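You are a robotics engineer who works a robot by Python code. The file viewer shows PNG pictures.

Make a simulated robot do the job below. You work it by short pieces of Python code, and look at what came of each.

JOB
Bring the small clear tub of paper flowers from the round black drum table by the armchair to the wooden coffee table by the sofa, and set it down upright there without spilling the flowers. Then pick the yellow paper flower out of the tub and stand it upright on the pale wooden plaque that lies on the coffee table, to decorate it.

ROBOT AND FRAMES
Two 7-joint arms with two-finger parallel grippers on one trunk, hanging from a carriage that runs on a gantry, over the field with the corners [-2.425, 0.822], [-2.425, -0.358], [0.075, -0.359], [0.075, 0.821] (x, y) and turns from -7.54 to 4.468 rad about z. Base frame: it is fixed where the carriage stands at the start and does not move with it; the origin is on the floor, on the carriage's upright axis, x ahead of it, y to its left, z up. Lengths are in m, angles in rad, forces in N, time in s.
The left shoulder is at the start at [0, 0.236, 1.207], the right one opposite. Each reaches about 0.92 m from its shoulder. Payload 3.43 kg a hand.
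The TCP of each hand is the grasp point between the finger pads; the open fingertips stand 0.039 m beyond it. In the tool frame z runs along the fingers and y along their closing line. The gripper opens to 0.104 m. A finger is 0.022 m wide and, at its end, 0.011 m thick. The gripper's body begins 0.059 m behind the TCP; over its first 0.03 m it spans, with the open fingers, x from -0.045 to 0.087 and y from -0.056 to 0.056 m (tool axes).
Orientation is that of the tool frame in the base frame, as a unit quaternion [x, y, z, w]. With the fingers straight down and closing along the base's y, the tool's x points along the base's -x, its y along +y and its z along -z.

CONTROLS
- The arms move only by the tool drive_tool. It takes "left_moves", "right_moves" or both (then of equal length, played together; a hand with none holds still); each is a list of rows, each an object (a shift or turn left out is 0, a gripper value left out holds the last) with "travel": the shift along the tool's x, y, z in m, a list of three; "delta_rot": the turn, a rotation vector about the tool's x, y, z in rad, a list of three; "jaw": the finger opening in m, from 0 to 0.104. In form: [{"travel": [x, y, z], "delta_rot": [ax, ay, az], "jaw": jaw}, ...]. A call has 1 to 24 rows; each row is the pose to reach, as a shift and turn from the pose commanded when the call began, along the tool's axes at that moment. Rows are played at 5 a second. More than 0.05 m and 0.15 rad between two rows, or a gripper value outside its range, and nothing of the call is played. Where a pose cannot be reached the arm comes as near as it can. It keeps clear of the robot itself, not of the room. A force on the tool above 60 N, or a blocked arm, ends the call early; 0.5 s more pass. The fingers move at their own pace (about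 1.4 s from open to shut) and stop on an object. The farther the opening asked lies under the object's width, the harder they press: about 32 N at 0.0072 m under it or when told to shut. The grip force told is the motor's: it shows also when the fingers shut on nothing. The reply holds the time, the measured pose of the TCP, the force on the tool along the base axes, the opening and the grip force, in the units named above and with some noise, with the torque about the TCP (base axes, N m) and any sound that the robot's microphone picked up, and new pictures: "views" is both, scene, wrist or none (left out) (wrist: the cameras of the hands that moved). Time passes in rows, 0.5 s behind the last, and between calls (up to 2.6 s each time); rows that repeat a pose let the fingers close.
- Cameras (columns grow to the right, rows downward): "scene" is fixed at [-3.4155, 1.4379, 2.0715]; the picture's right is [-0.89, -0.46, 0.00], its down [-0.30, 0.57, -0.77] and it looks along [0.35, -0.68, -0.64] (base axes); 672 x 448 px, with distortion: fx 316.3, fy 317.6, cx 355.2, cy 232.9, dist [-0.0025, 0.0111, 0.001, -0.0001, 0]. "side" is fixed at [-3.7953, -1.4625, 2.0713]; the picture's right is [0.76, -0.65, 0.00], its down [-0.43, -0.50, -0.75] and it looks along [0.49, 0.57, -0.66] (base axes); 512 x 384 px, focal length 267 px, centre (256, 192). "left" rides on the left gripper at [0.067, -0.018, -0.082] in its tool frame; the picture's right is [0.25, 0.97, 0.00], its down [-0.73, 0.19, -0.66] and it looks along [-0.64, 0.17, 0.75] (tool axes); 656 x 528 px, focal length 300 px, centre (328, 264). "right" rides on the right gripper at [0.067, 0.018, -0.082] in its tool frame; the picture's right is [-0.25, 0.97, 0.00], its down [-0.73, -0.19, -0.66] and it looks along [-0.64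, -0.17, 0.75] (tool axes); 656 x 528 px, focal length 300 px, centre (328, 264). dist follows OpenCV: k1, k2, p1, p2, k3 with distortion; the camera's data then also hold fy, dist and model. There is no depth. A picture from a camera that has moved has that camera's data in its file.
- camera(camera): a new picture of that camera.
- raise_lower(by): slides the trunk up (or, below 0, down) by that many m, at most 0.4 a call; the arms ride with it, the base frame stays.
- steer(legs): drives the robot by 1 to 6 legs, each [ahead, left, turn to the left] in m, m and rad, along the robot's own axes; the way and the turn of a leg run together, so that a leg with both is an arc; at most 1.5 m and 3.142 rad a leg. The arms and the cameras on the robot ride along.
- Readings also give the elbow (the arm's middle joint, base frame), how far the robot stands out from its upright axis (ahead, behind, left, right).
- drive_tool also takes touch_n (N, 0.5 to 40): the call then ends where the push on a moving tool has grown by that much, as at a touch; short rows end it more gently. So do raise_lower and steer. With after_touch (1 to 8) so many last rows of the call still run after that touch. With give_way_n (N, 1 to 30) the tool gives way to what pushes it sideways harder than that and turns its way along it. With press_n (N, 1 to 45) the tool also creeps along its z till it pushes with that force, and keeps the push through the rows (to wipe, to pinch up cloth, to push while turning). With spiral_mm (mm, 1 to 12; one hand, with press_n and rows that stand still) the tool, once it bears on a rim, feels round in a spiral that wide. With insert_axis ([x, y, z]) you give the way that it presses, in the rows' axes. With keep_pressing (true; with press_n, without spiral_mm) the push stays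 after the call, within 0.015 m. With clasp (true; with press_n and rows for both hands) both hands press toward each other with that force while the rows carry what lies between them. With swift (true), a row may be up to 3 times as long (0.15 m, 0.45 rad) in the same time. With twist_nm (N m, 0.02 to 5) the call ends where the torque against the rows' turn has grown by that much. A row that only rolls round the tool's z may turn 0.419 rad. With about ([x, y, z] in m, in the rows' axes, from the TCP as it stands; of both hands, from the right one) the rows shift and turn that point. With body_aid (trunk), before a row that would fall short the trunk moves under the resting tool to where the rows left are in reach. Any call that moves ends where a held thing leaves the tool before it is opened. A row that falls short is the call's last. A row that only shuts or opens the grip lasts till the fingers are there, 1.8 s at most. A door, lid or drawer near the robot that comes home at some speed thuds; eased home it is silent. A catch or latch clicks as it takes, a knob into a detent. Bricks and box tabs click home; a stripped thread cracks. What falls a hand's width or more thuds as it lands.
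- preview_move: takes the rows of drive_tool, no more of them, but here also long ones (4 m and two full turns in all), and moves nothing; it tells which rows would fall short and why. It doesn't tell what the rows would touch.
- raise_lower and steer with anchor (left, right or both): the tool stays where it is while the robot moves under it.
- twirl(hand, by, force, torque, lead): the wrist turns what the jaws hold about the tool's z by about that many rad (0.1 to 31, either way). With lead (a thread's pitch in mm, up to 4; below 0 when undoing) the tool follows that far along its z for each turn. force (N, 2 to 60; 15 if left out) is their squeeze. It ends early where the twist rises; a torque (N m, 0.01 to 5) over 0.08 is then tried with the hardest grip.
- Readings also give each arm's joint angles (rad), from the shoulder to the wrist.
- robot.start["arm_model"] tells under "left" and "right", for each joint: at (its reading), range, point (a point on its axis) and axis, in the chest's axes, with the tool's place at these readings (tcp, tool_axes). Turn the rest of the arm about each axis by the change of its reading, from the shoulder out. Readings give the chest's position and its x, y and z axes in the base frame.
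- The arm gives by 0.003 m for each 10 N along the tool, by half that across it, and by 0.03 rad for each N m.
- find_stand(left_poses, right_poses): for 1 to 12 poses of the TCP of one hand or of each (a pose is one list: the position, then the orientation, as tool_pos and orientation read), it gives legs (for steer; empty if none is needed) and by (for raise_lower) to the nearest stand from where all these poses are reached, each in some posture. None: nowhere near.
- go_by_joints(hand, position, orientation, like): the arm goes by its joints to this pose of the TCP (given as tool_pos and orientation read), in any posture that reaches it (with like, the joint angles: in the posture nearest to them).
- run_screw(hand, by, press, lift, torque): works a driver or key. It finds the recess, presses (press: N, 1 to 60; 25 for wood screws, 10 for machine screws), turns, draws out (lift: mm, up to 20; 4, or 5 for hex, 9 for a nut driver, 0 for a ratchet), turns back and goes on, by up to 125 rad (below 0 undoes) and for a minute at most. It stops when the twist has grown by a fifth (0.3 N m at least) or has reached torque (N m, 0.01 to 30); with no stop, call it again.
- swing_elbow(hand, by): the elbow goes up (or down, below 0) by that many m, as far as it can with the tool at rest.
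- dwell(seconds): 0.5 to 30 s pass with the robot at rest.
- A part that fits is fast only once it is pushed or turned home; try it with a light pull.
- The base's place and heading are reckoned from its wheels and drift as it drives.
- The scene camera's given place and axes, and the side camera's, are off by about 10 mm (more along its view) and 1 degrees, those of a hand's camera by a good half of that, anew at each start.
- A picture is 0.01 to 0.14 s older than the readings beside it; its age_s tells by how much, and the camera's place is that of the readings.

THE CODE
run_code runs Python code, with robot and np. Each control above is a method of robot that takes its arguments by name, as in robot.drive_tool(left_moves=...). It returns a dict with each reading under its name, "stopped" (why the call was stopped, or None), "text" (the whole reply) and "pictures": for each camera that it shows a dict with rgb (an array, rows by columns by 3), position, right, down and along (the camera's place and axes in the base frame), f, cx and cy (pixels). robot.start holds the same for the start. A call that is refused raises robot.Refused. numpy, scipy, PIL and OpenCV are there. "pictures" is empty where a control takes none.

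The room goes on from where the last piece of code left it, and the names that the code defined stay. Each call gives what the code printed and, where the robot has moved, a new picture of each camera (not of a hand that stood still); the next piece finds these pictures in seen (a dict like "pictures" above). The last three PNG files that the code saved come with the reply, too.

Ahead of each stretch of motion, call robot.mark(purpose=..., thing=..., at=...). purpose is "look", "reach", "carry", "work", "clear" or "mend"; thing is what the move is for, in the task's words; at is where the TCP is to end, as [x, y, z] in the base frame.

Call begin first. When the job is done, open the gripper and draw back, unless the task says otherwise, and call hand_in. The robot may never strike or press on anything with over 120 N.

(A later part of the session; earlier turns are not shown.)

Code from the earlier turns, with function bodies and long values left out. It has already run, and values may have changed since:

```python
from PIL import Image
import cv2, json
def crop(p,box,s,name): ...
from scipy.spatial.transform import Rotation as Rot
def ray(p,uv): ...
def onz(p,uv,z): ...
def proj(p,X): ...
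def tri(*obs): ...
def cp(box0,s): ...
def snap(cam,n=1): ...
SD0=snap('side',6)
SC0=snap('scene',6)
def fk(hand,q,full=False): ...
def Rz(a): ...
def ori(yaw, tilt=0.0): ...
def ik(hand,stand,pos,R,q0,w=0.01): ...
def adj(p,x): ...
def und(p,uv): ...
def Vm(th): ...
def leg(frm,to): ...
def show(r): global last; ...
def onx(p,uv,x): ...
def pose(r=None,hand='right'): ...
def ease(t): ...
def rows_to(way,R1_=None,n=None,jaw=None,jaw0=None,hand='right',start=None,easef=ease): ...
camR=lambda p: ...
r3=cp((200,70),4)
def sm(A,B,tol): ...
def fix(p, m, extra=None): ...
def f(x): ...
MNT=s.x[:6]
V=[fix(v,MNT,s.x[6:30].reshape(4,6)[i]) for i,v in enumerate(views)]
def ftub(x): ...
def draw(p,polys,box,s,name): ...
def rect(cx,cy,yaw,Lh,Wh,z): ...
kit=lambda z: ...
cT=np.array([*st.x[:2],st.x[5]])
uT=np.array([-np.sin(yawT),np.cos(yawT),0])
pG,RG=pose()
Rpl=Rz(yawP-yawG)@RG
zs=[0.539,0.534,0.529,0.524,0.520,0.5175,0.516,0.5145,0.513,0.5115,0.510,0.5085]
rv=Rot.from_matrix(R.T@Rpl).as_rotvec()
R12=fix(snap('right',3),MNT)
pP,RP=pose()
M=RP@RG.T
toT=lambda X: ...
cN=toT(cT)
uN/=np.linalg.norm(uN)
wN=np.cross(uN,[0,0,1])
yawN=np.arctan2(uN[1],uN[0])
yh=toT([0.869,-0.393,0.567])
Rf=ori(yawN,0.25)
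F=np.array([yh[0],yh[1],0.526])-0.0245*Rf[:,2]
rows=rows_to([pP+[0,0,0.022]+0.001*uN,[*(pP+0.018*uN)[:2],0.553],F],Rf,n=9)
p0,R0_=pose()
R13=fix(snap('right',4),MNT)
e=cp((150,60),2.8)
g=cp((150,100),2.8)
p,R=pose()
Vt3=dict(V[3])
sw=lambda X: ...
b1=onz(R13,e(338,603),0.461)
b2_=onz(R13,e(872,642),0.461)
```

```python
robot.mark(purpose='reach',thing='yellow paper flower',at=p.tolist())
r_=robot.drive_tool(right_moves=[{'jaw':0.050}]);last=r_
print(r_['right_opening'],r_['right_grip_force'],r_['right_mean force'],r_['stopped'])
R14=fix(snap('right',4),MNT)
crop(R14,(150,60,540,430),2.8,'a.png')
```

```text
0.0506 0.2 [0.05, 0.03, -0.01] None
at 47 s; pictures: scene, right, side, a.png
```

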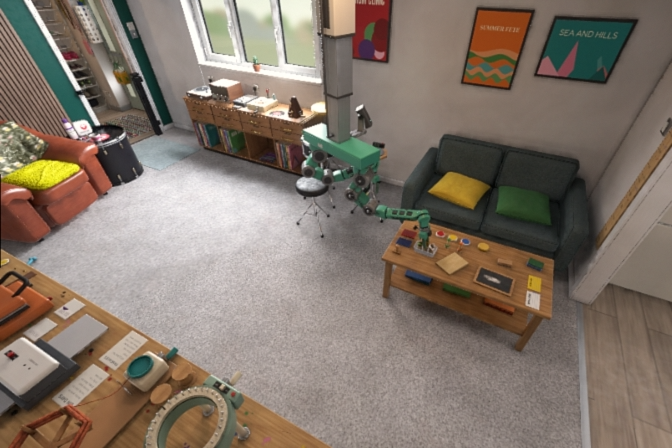

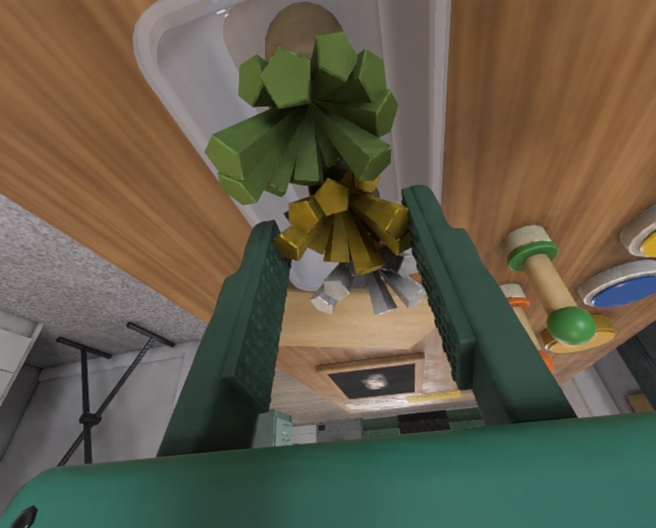

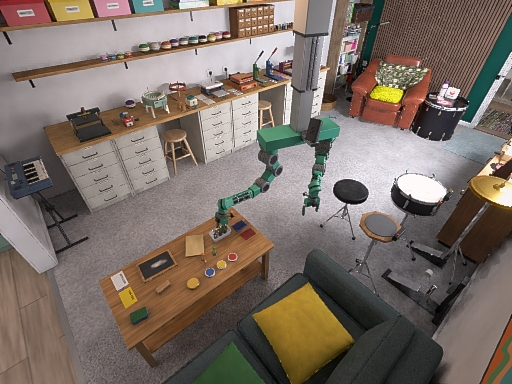

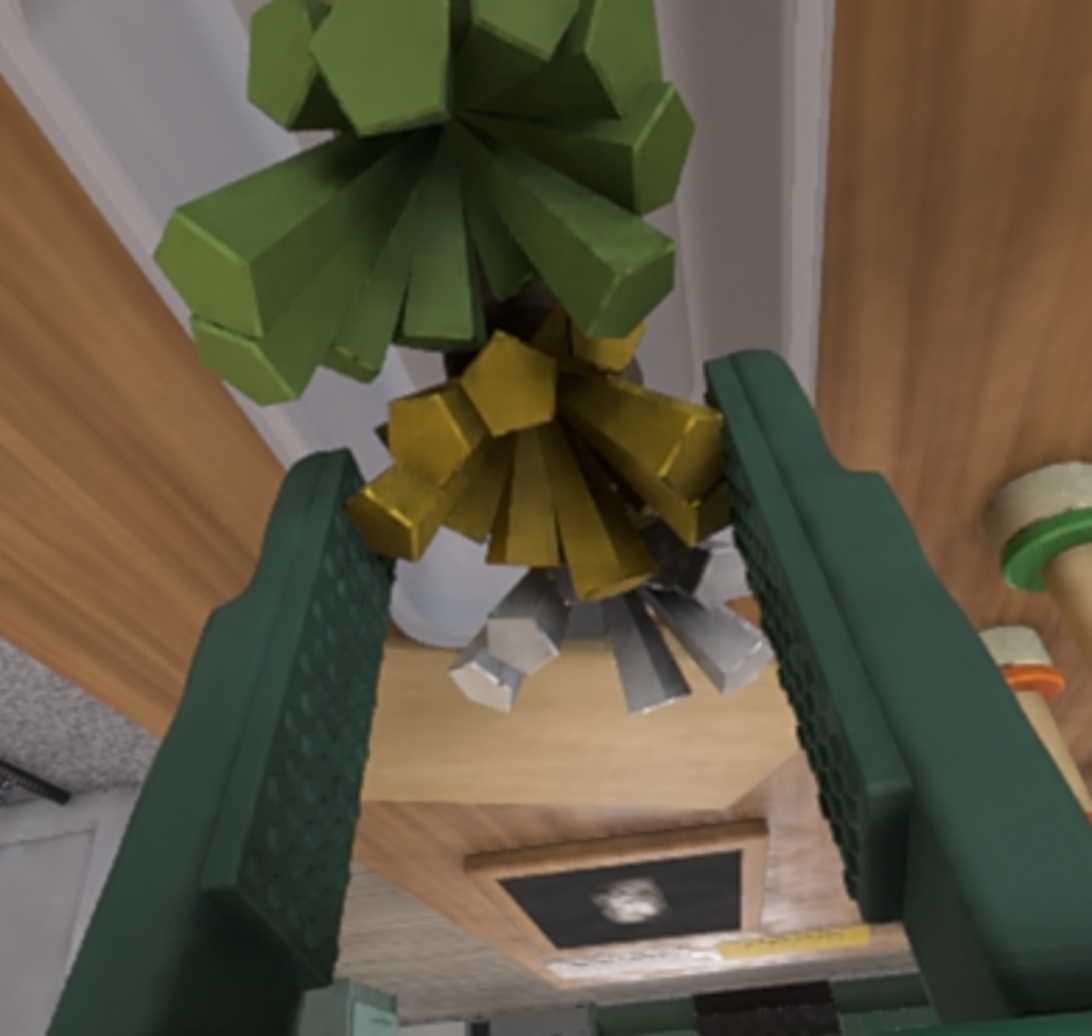

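```python
r_=robot.drive_tool(right_moves=[{'jaw':0.038}]);last=r_
print(r_['right_opening'],r_['right_grip_force'],r_['right_mean force'],r_['stopped'])
R15=fix(snap('right',4),MNT)
crop(R15,(150,60,540,430),2.8,'a.png')
```

```text
0.0389 1.1 [-0.16, 0.33, 0.02] None
at 48 s; pictures: scene, right, side, a.png
```

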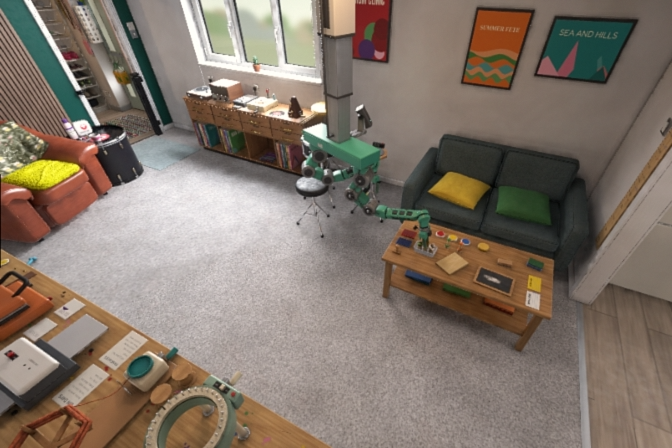

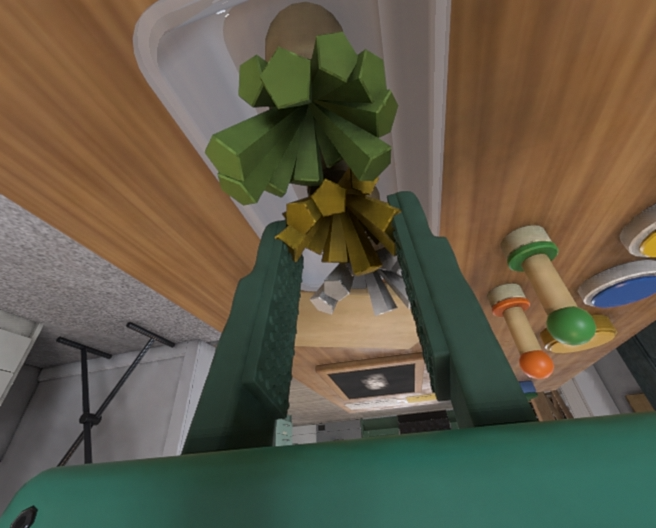

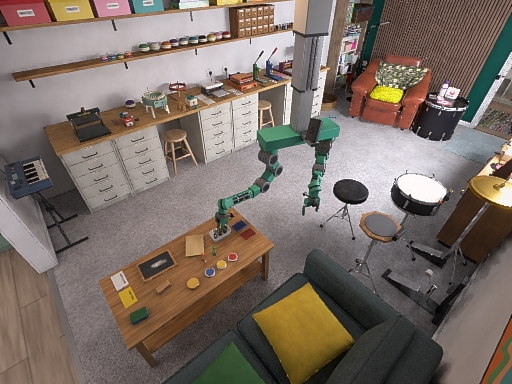

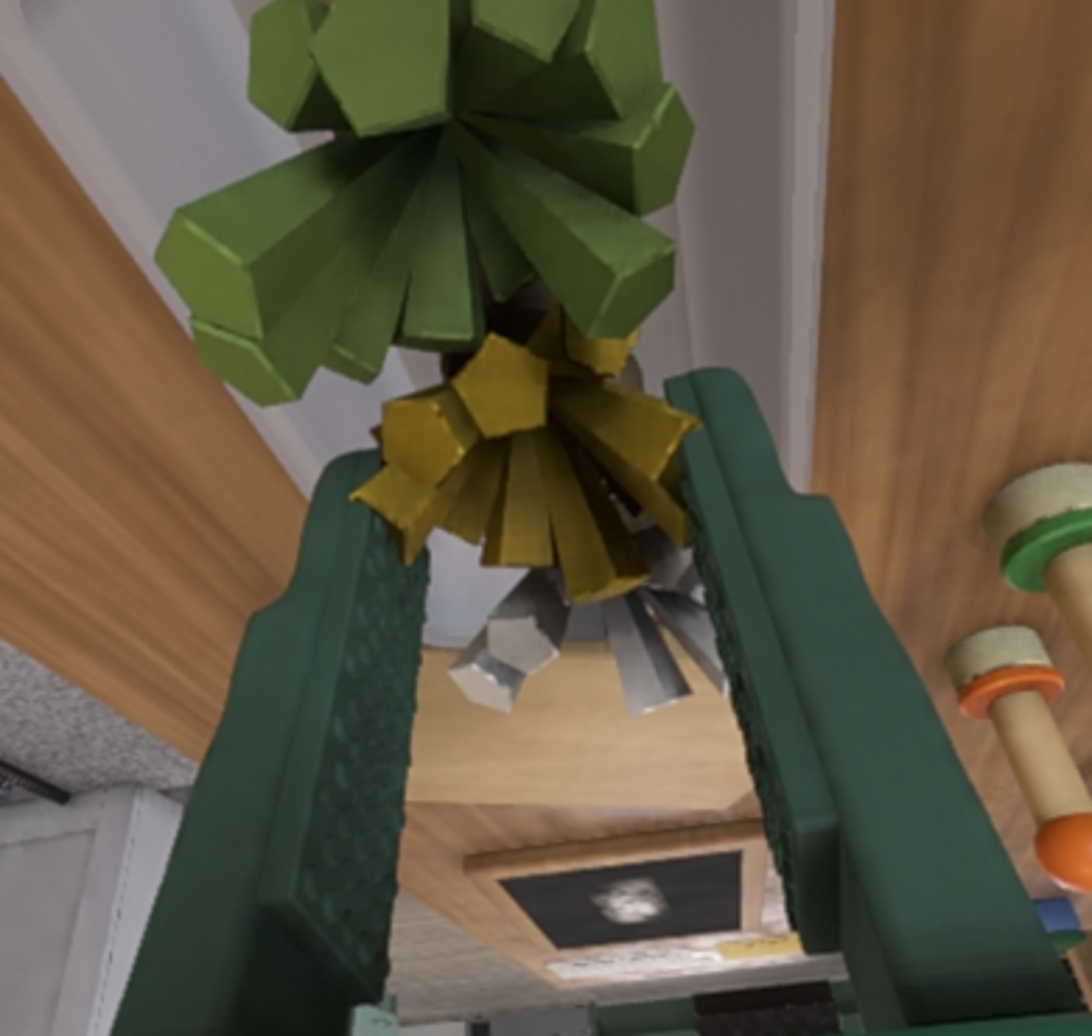

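```python
r_=robot.drive_tool(right_moves=[{'jaw':0.0347}]);last=r_
print(r_['right_opening'],r_['right_grip_force'],r_['right_mean force'],r_['stopped'])
R16=fix(snap('right',3),MNT)
pF,RF=pose()
if r_['right_grip_force']>4:
    robot.mark(purpose='carry',thing='yellow paper flower',at=[-3.348,-0.22,0.564])
    rows=rows_to([pF+[0,0,0.095]],None,n=12)
    show(robot.drive_tool(right_moves=rows))
    R17=fix(snap('right',4),MNT)
    crop(R16,(150,60,540,430),2.5,'a.png');crop(R17,(150,0,540,370),2.8,'b.png')
```

```text
0.0389 12.5 [-0.18, 0.1, 0.07] None
time_s: 51.4
left_tool_pos: [-2.5487, -0.6223, 0.6364]
left_orientation: [0.815, 0.579, 0.0, 0.0]
left_contact_force: [0.0, 0.0, 0.1]
left_moment: [-0.01, -0.01, 0.0]
left_opening: 0.104
left_grip_force: 0.1
left_joint angles: [-0.653, -0.616, 1.442, 1.124, 1.019, -2.545, 1.672]
left_elbow: [-2.2419, -0.4235, 0.7447]
right_tool_pos: [-3.1374, -0.259, 0.6446]
right_orientation: [0.992, -0.019, -0.124, -0.004]
right_contact_force: [0.5, -0.4, -1.0]
right_moment: [-0.01, 0.02, 0.0]
right_opening: 0.0389
right_grip_force: 12.7
right_joint angles: [1.18, -0.496, 1.403, 1.04, 0.693, -2.103, 0.803]
right_elbow: [-2.7177, -0.2436, 0.7481]
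right joints allow a turn about the tool's z of: [2.269, -4.014]
trunk travel left (down, up): [-0.054, 0.586]
robot x, y, heading: [-2.4214, -0.3164, -1.903]
stands out: [0.385, 0.164, 0.379, 0.722]
chest position: [-2.4255, -0.3158, 0.9607]
chest axes: [[-0.3305, -0.9438, 0.0], [0.9438, -0.3305, 0.0], [0.0, 0.0, 1.0]]
at 51 s; pictures: scene, right, side, a.png, b.png
```

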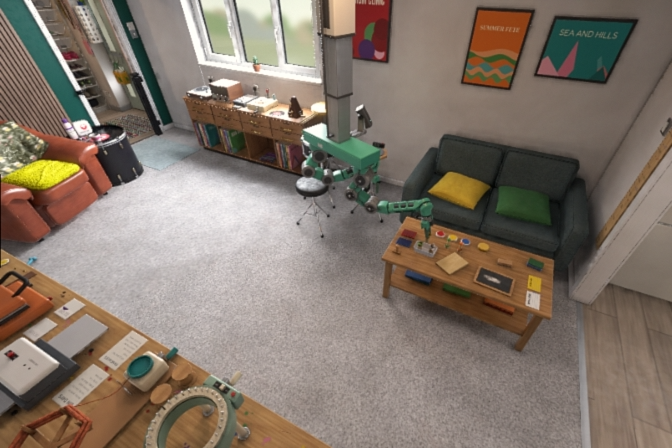

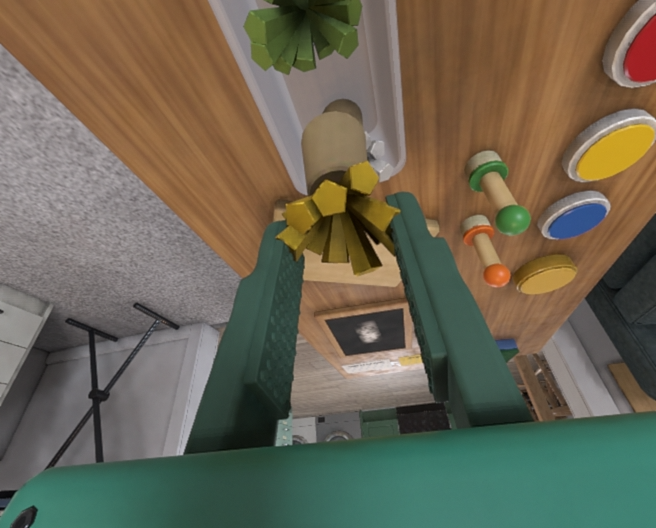

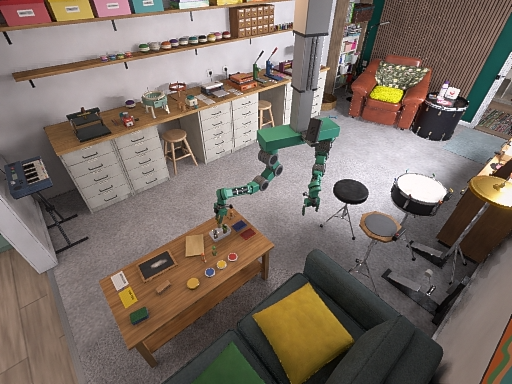

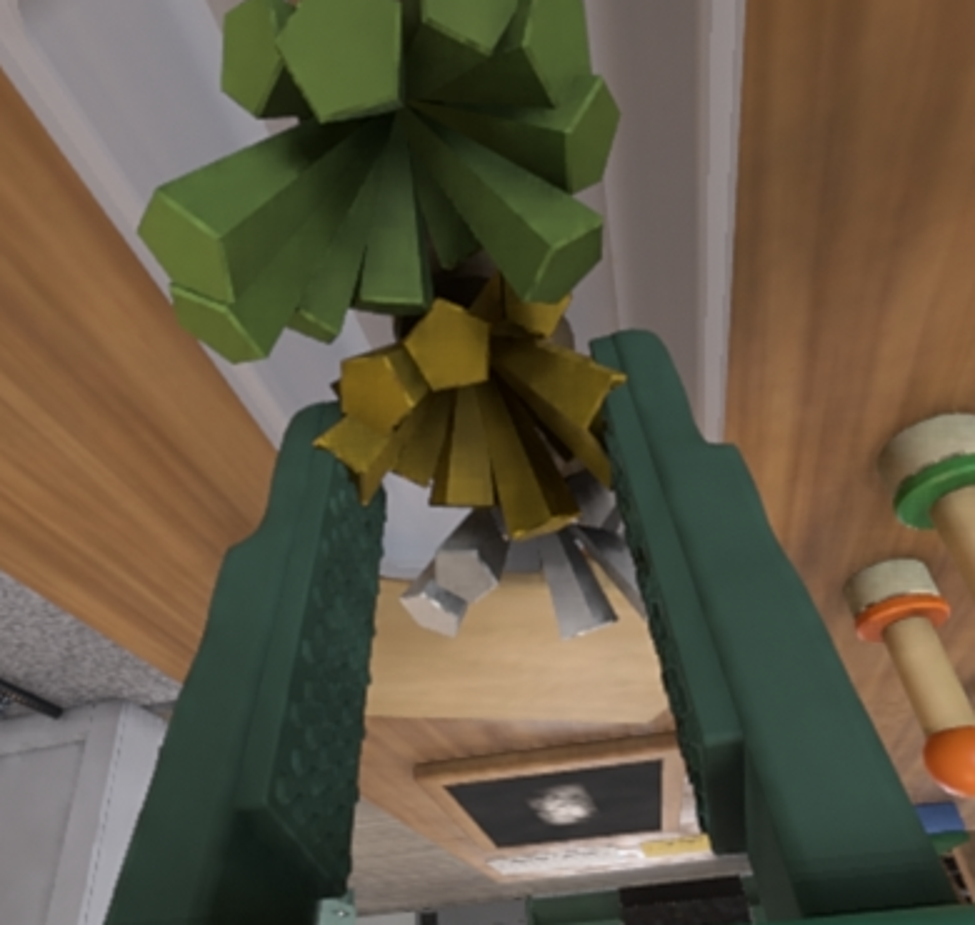

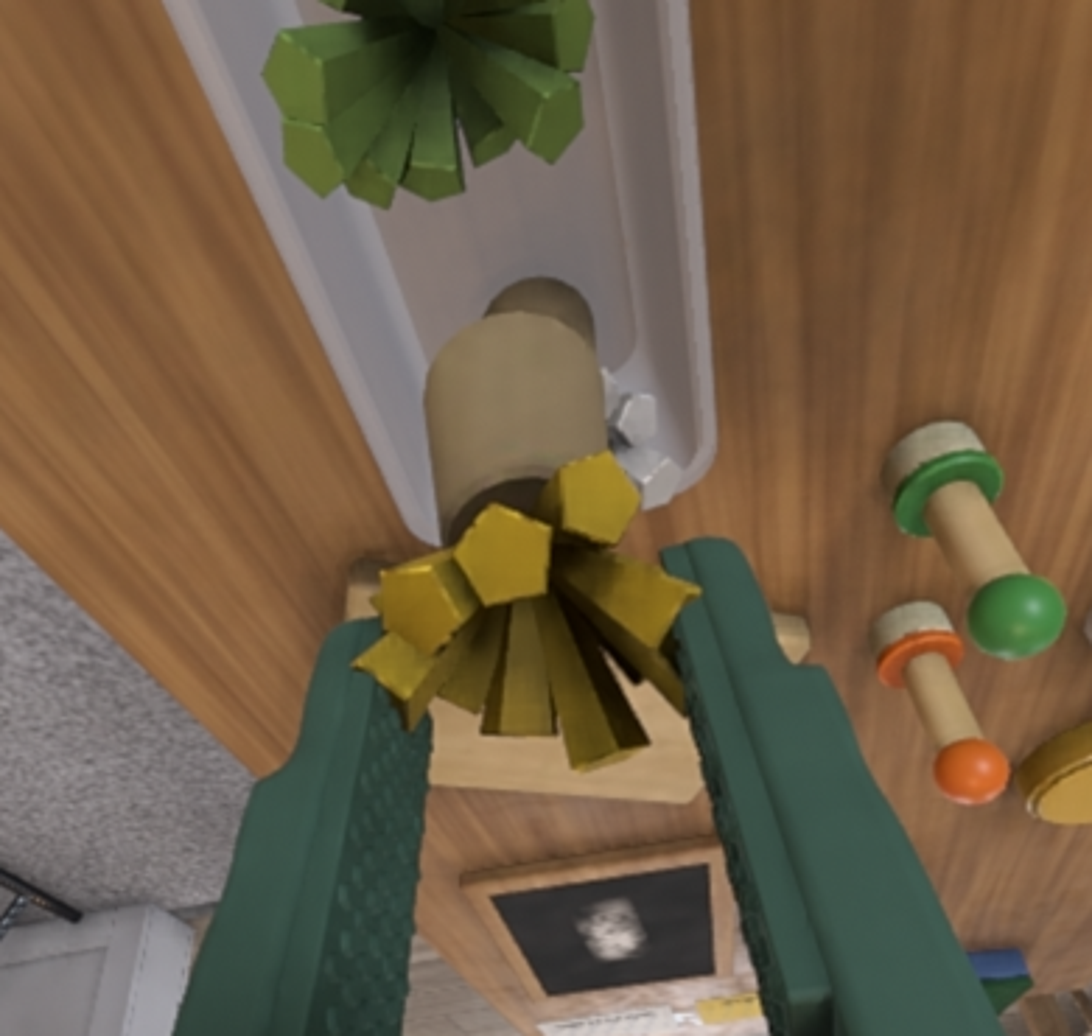

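```python
p,R=pose();e2=cp((150,0),2.8)
for k,(u,v) in {'near right':(e(882,681),e2(810,647)),'far right':(e(723,808),e2(688,803)),'near left':(e(330,648),e2(346,590))}.items(): print(k,*tri((R13,u),(R17,v)))
ax=p+0.0255*R[:,2]
circ=lambda c,r_,z:[[c[0]+r_*np.cos(t),c[1]+r_*np.sin(t),z] for t in np.linspace(0,2*np.pi,40)]
zb=p[2]-(pF[2]-0.463)
draw(R17,[(circ(ax,0.016,zb),(255,0,0)),(circ(ax,0.016,zb+0.04),(0,255,255))],(260,80,420,280),5,'a.png')
Tg=np.array([-3.347,-0.22,0.575])
rows=rows_to([[-3.22,-0.243,0.647],[-3.31,-0.226,0.62],Tg],None,n=12)
end=[{'travel':(R.T@(np.array([Tg[0],Tg[1],0.558])-p)).tolist()}]
print(robot.preview_move(right_moves=rows+end)['text'])
for r_ in rows: print(p+R@r_['travel'])
```

```text
near right [-3.3437 -0.3348  0.4804] [0.0006, 0.0006]
far right [-3.4521 -0.2711  0.4812] [0.0011, 0.0011]
near left [-3.2456 -0.1708  0.4823] [0.0001, 0.0001]
every row is in reach
[-3.1419 -0.2581  0.6449]
[-3.1545 -0.2557  0.6458]
[-3.1735 -0.252   0.6469]
[-3.1976 -0.2473  0.6475]
[-3.2255 -0.2419  0.6467]
[-3.2554 -0.2362  0.6429]
[-3.2838 -0.2308  0.6348]
[-3.3076 -0.2264  0.6219]
[-3.3249 -0.2235  0.6055]
[-3.3369 -0.2216  0.5899]
[-3.3443 -0.2204  0.579 ]
[-3.347 -0.22   0.575]
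at 51 s; pictures: scene, side, a.png
```

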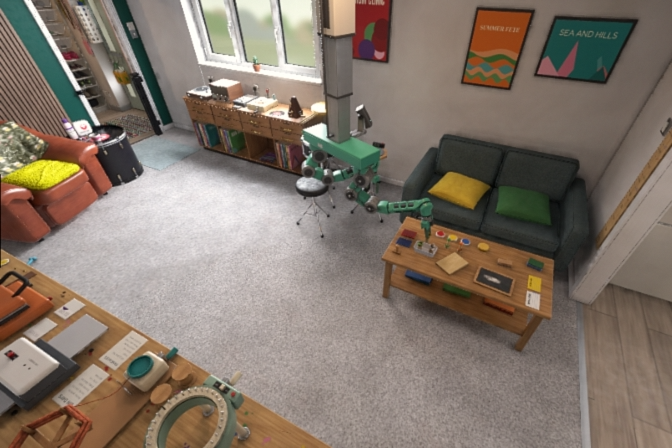

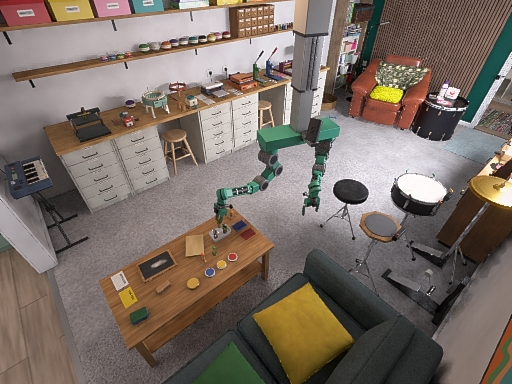

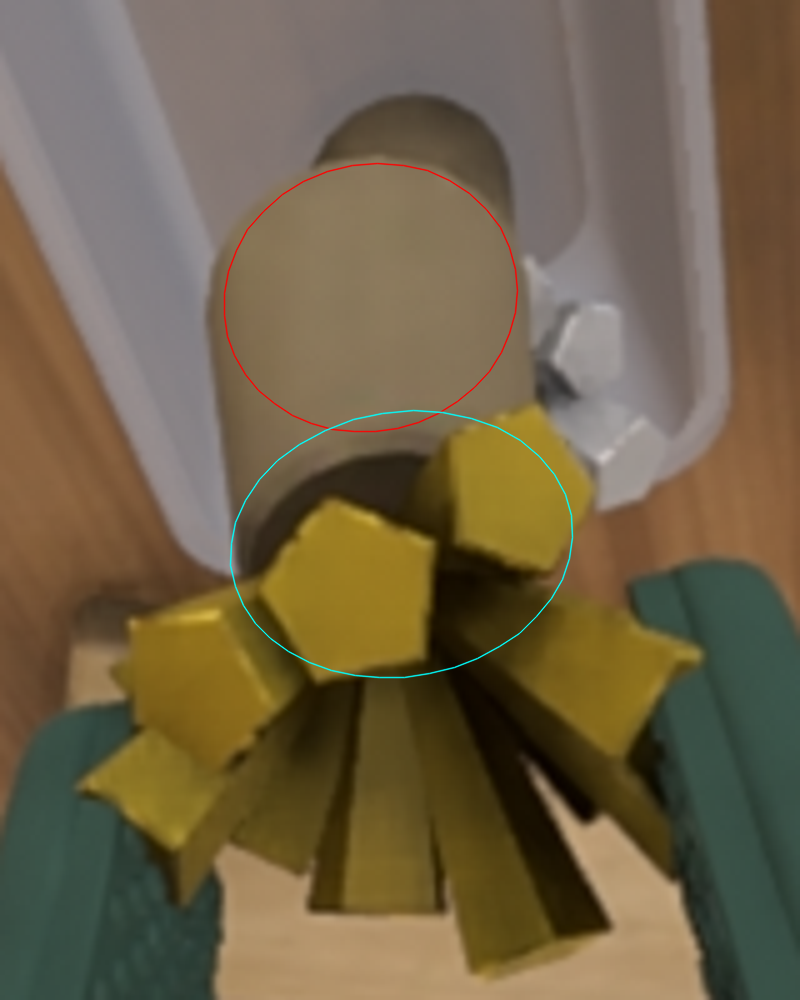

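```python
Tg=np.array([-3.343,-0.221,0.579])
robot.mark(purpose='carry',thing='yellow paper flower',at=[-3.343,-0.221,0.566])
rows=rows_to([[-3.22,-0.243,0.647],[-3.308,-0.227,0.622],Tg],None,n=12)
last=robot.drive_tool(right_moves=rows);print(last['right_tool_pos'],last['right_orientation'],last['stopped'])
R18=fix(snap('right',3),MNT)
p,R=pose()
zs=[0.575,0.572,0.570,0.5685,0.567,0.5655,0.564,0.5625,0.561,0.5595]
rows=[{'travel':(R.T@[0,0,z-p[2]]).tolist()} for z in zs]
show(robot.drive_tool(right_moves=rows,touch_n=2.0))
R19=fix(snap('right',4),MNT)
crop(R18,(200,60,480,320),3.5,'a.png');crop(R19,(200,60,480,320),3.5,'b.png')
```

```text
[-3.3412, -0.2224, 0.5797] [0.992, -0.019, -0.124, -0.004] None
time_s: 56.6
left_tool_pos: [-2.5487, -0.6224, 0.6364]
left_orientation: [0.815, 0.579, 0.0, 0.0]
left_contact_force: [-0.7, 0.6, -0.6]
left_moment: [-0.02, 0.03, 0.01]
left_opening: 0.104
left_grip_force: 0.1
left_joint angles: [-0.653, -0.616, 1.442, 1.124, 1.019, -2.545, 1.672]
left_elbow: [-2.2419, -0.4235, 0.7447]
right_tool_pos: [-3.3436, -0.2227, 0.5646]
right_orientation: [0.992, -0.019, -0.124, -0.004]
right_contact_force: [-0.8, -0.4, -0.1]
right_moment: [0.01, 0.05, -0.02]
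right_opening: 0.0389
right_grip_force: 12.6
right_joint angles: [1.255, 0.686, 0.546, 0.318, 0.447, -1.55, 0.473]
right_elbow: [-2.9158, -0.2341, 0.8169]
right joints allow a turn about the tool's z of: [2.443, -3.491]
trunk travel left (down, up): [-0.054, 0.586]
robot x, y, heading: [-2.4214, -0.3164, -1.903]
stands out: [0.385, 0.164, 0.379, 0.929]
chest position: [-2.4255, -0.3158, 0.9607]
chest axes: [[-0.3305, -0.9438, 0.0], [0.9438, -0.3305, 0.0], [0.0, 0.0, 1.0]]
stopped in row 10 (right hand): the force on the tool changed by as much as was asked; the commanded pose now lies on the row's line, as far along as the tool got
at 57 s; pictures: scene, right, side, a.png, b.png
```

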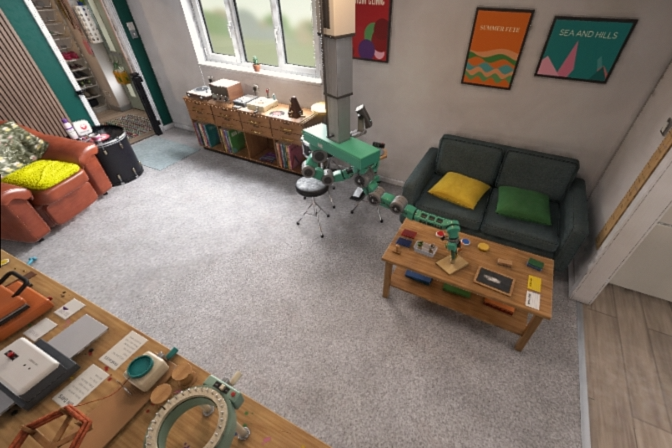

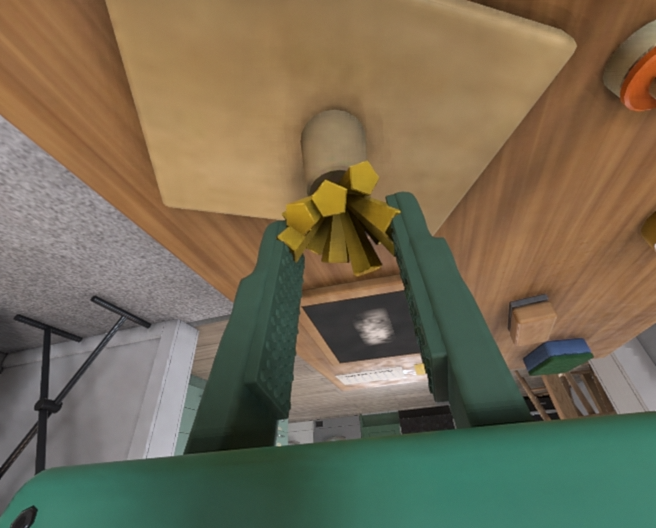

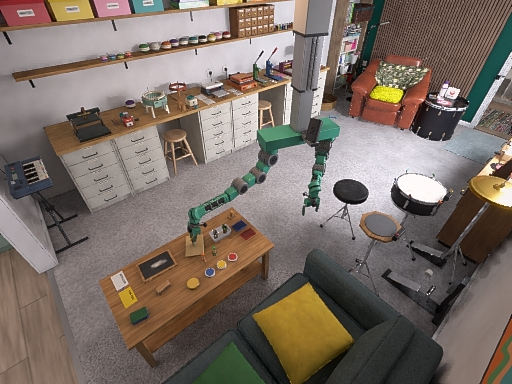

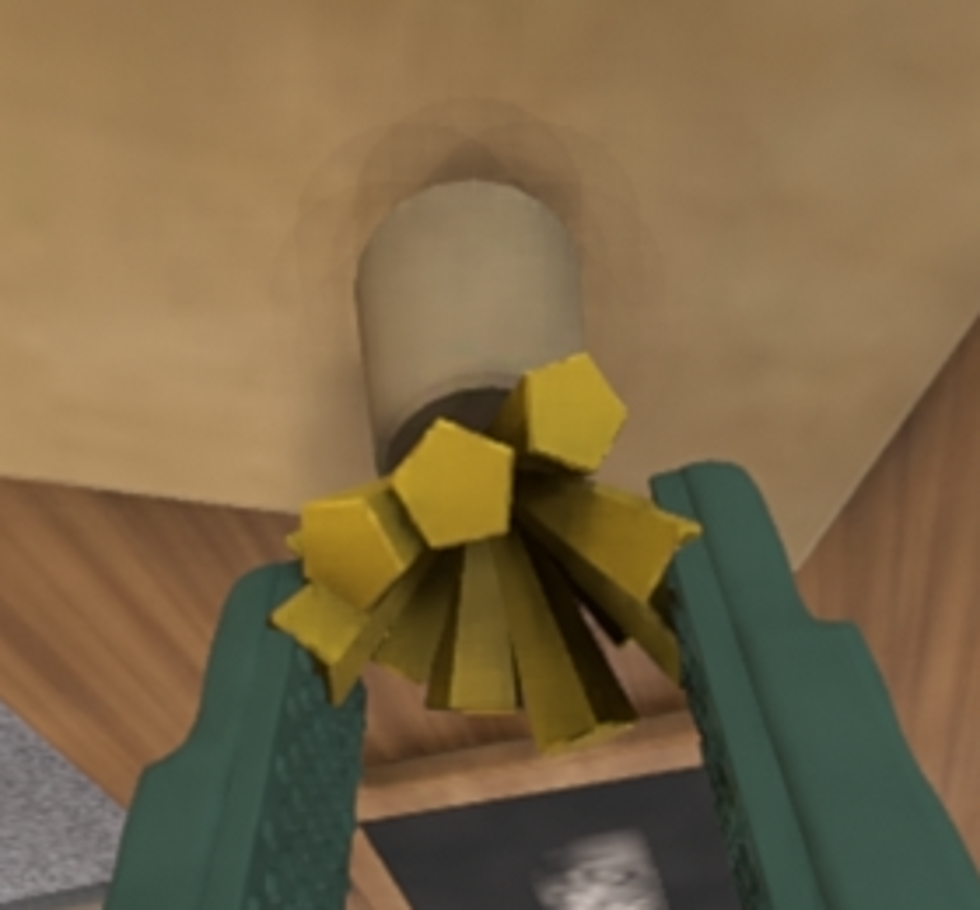

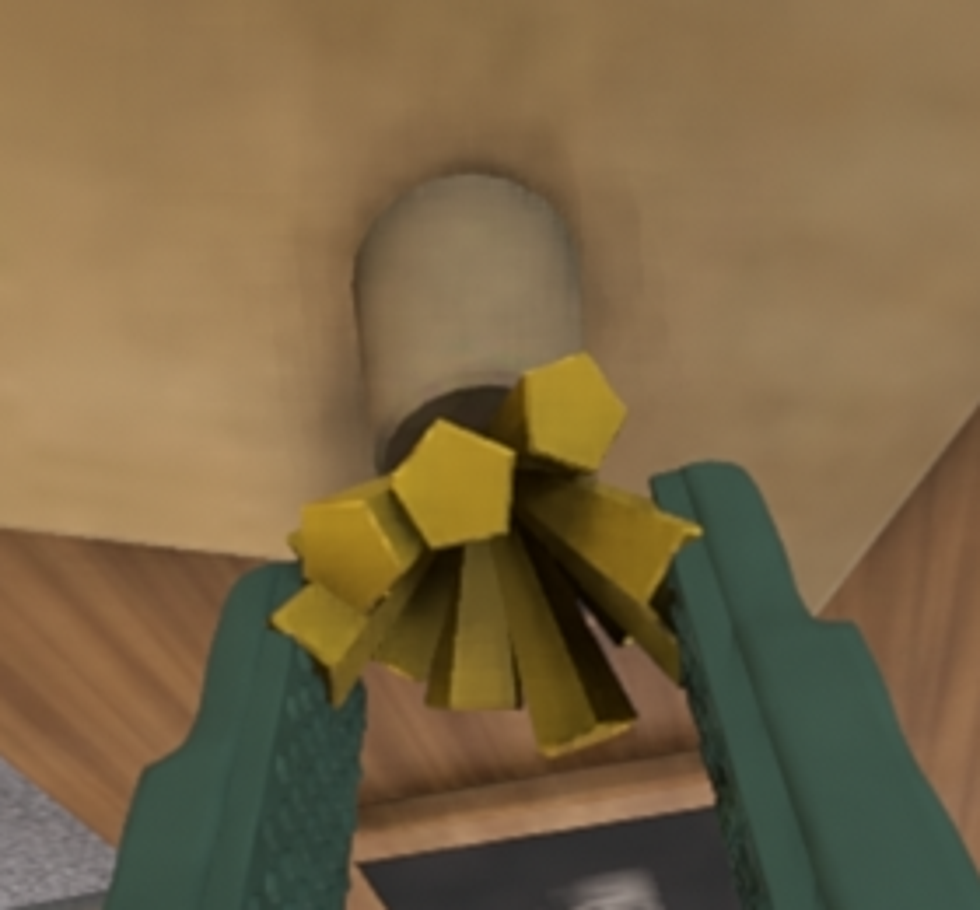

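```python
endp=[-3.03,-0.24,0.73]
robot.mark(purpose='clear',thing='yellow paper flower',at=endp)
last=robot.drive_tool(right_moves=[{'jaw':0.072}]);print(last['right_opening'],last['stopped'])
R20=fix(snap('right',3),MNT)
p,R=pose()
rows=rows_to([p+[0.008,0,0.06],[-3.27,-0.225,0.69],[-3.14,-0.233,0.725],endp],None,n=14,jaw=0.104)
print(robot.preview_move(right_moves=rows)['text'])
show(robot.drive_tool(right_moves=rows))
R21=fix(snap('right',4),MNT)
SC2=snap('scene',4);SD2=snap('side',4)
crop(R20,(200,60,480,320),3,'a.png');crop(R21,(180,40,520,340),3.2,'b.png');crop(SC2,(380,190,520,300),7,'c.png')
```

```text
0.0715 None
every row is in reach
time_s: 61.0
left_tool_pos: [-2.5487, -0.6224, 0.6364]
left_orientation: [0.815, 0.579, 0.0, 0.0]
left_contact_force: [0.4, -0.7, 0.1]
left_moment: [0.03, -0.02, -0.01]
left_opening: 0.104
left_grip_force: 0.1
left_joint angles: [-0.653, -0.614, 1.442, 1.124, 1.019, -2.545, 1.672]
left_elbow: [-2.2419, -0.4235, 0.7447]
right_tool_pos: [-3.0305, -0.238, 0.7299]
right_orientation: [0.992, -0.019, -0.124, -0.004]
right_contact_force: [0.1, -0.2, 0.5]
right_moment: [-0.03, 0.01, 0.02]
right_opening: 0.1037
right_grip_force: 0.0
right_joint angles: [1.225, -1.026, 1.672, 1.482, 0.894, -2.398, 0.949]
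right_elbow: [-2.6372, -0.2383, 0.7696]
right joints allow a turn about the tool's z of: [1.92, -4.189]
trunk travel left (down, up): [-0.054, 0.586]
robot x, y, heading: [-2.4214, -0.3164, -1.903]
stands out: [0.385, 0.164, 0.379, 0.633]
chest position: [-2.4255, -0.3158, 0.9607]
chest axes: [[-0.3305, -0.9438, 0.0], [0.9438, -0.3305, 0.0], [0.0, 0.0, 1.0]]
at 61 s; pictures: scene, right, side, a.png, b.png, c.png
```

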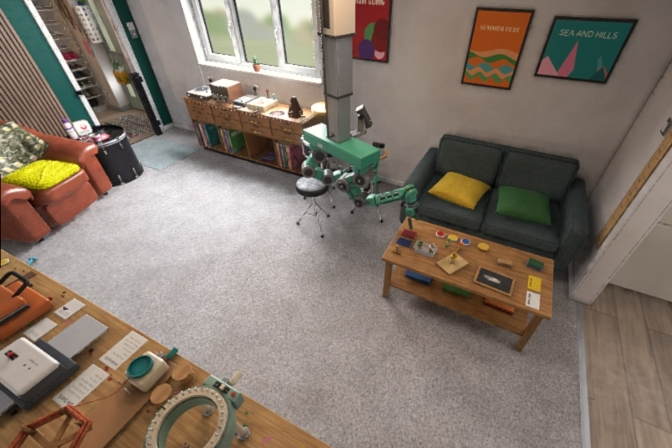

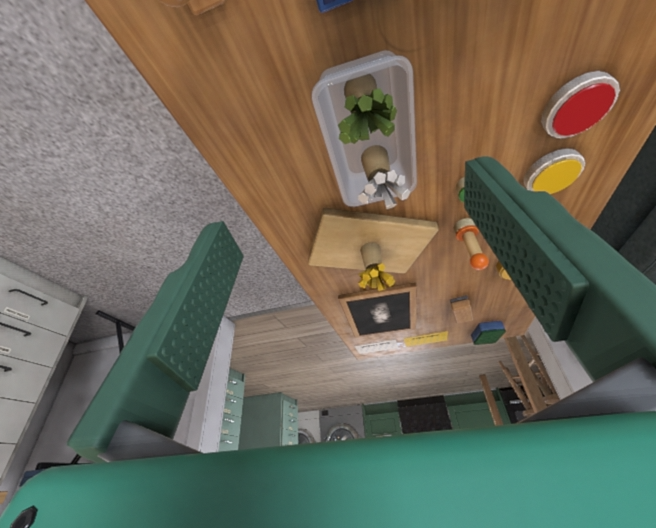

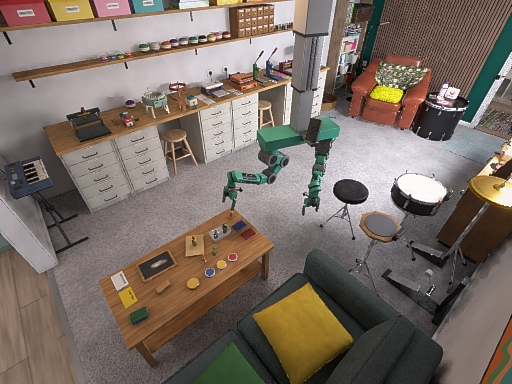

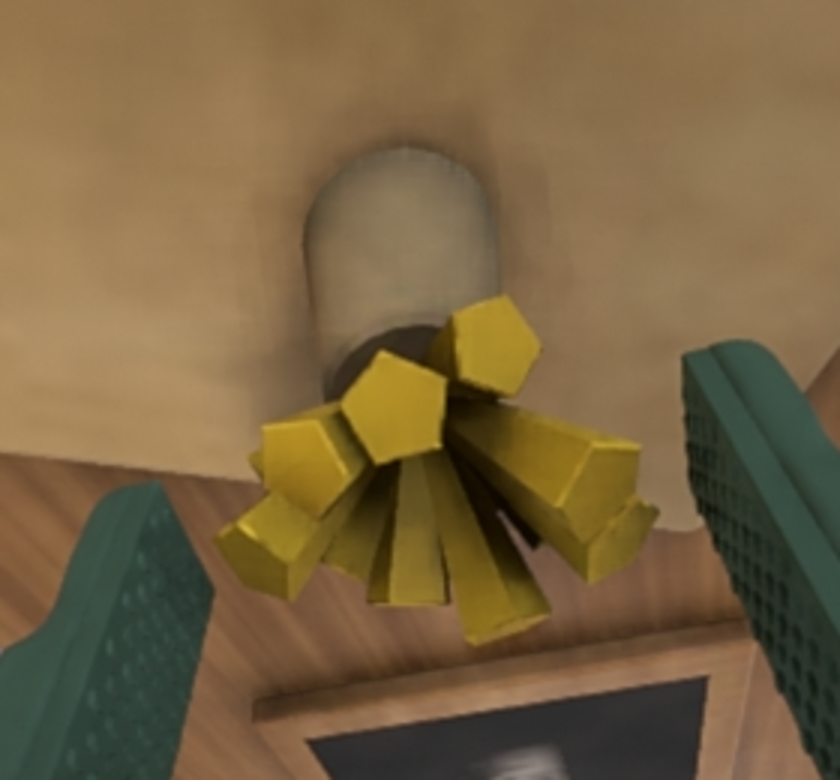

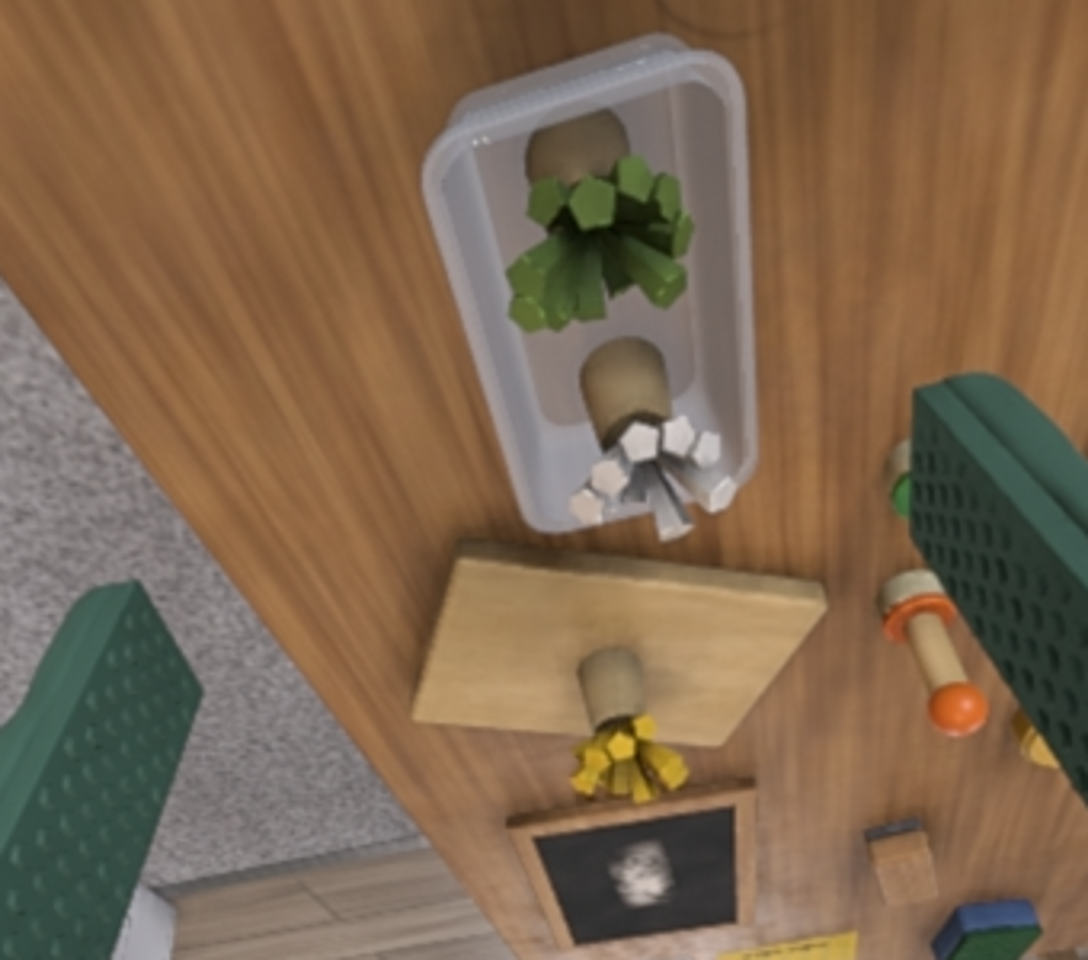

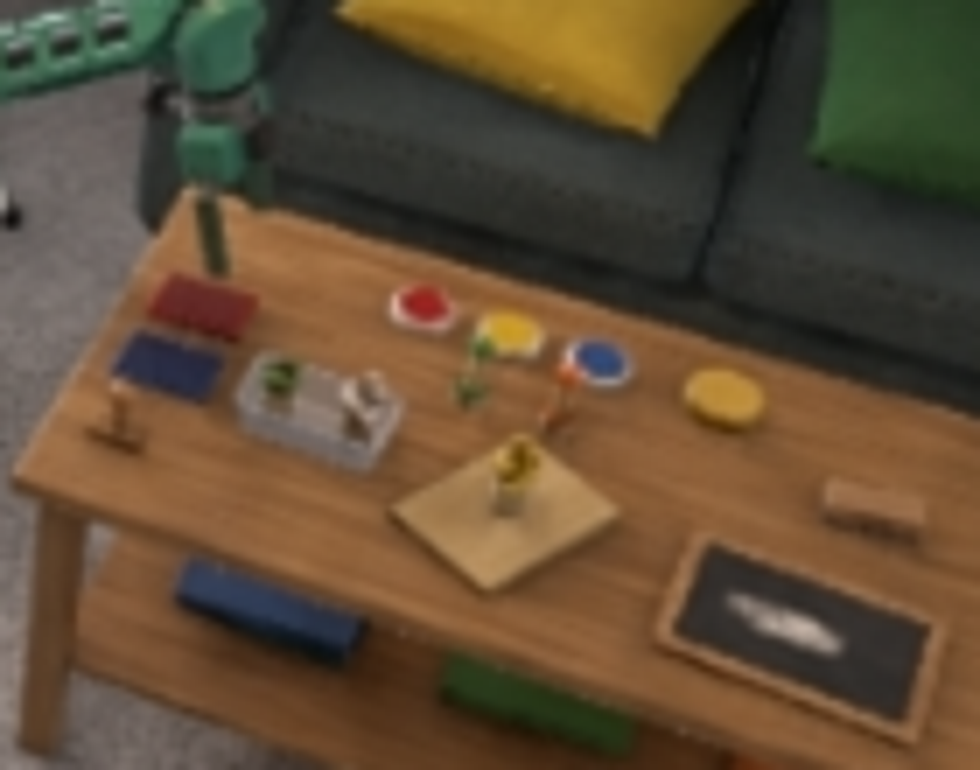

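```python
def pair(A,B,box,s,name):
    ims=[Image.fromarray(x['rgb']).crop(box) for x in(A,B)];w,h=int(ims[0].width*s),int(ims[0].height*s)
    o=Image.new('RGB',(2*w,h))
    for i,m in enumerate(ims):o.paste(m.resize((w,h),Image.BICUBIC),(i*w,0))
    o.save(name)
pair(SD0,SD2,(410,70,480,135),9,'a.png');pair(SC0,SC2,(50,100,140,170),7,'b.png')
d=np.abs(cv2.GaussianBlur(SC0['rgb'],(3,3),0).astype(int)-cv2.GaussianBlur(SC2['rgb'],(3,3),0)).max(2)
Image.fromarray(np.clip(d*3,0,255).astype(np.uint8)).resize((1344,896)).save('c.png')
```

```text
at 61 s; pictures: a.png, b.png, c.png
```

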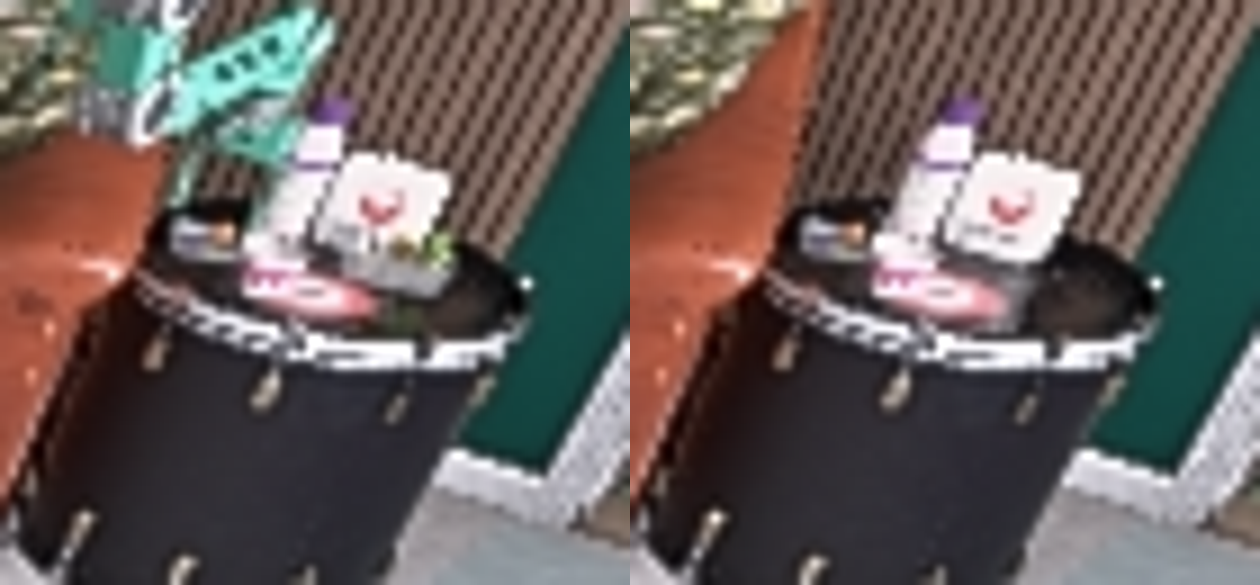

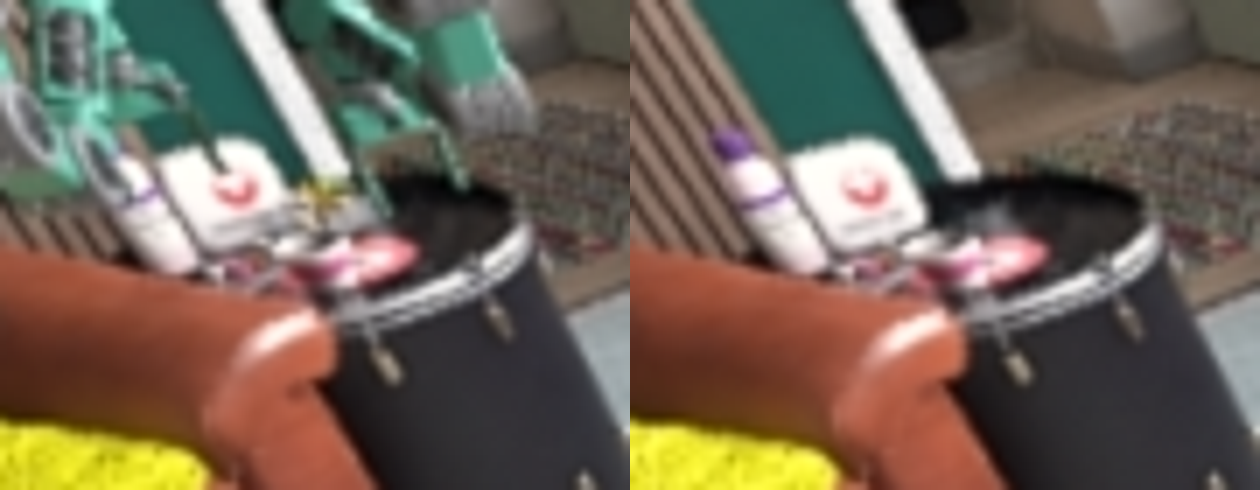

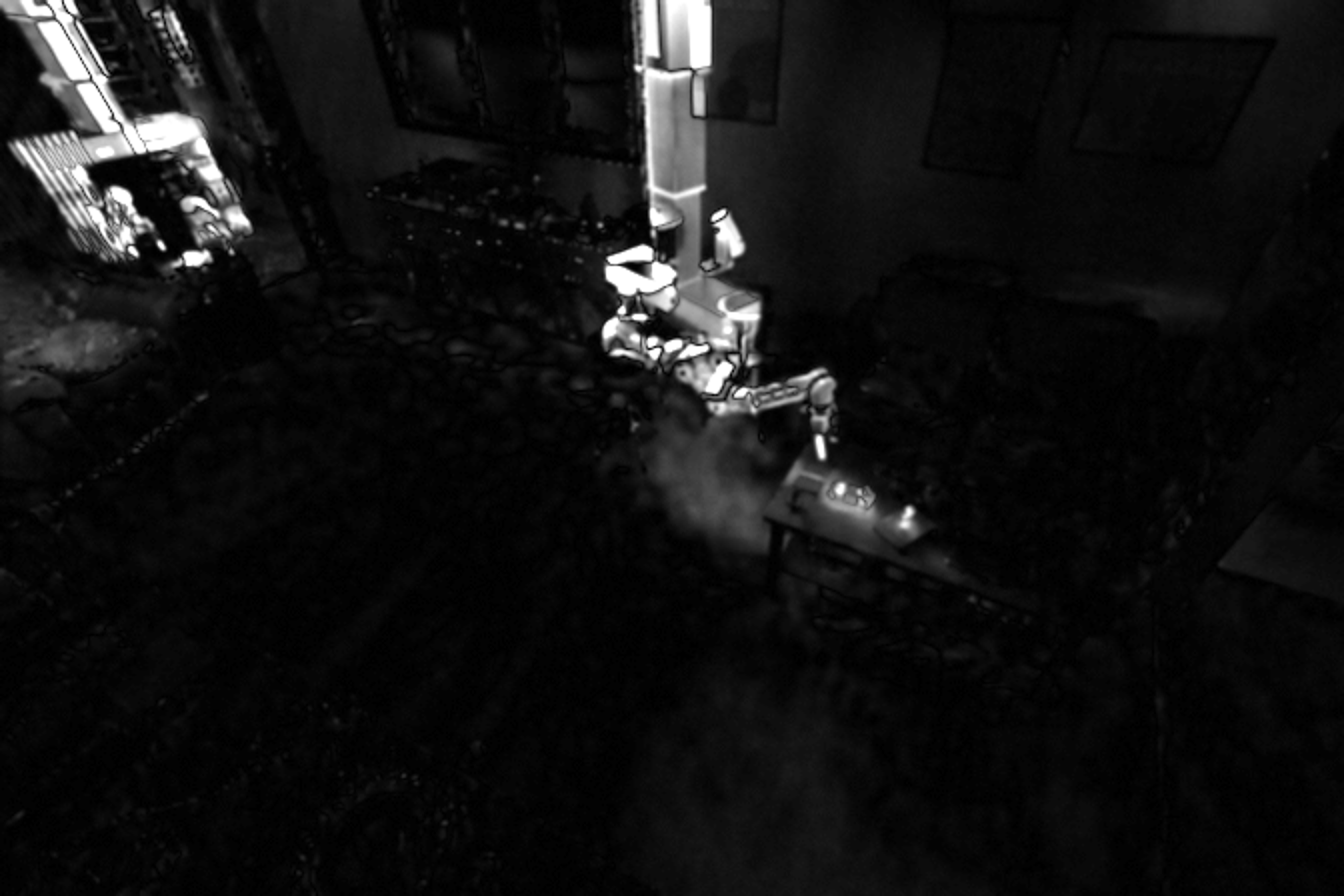

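Request:
hand_in()

```text
Handed in.
```

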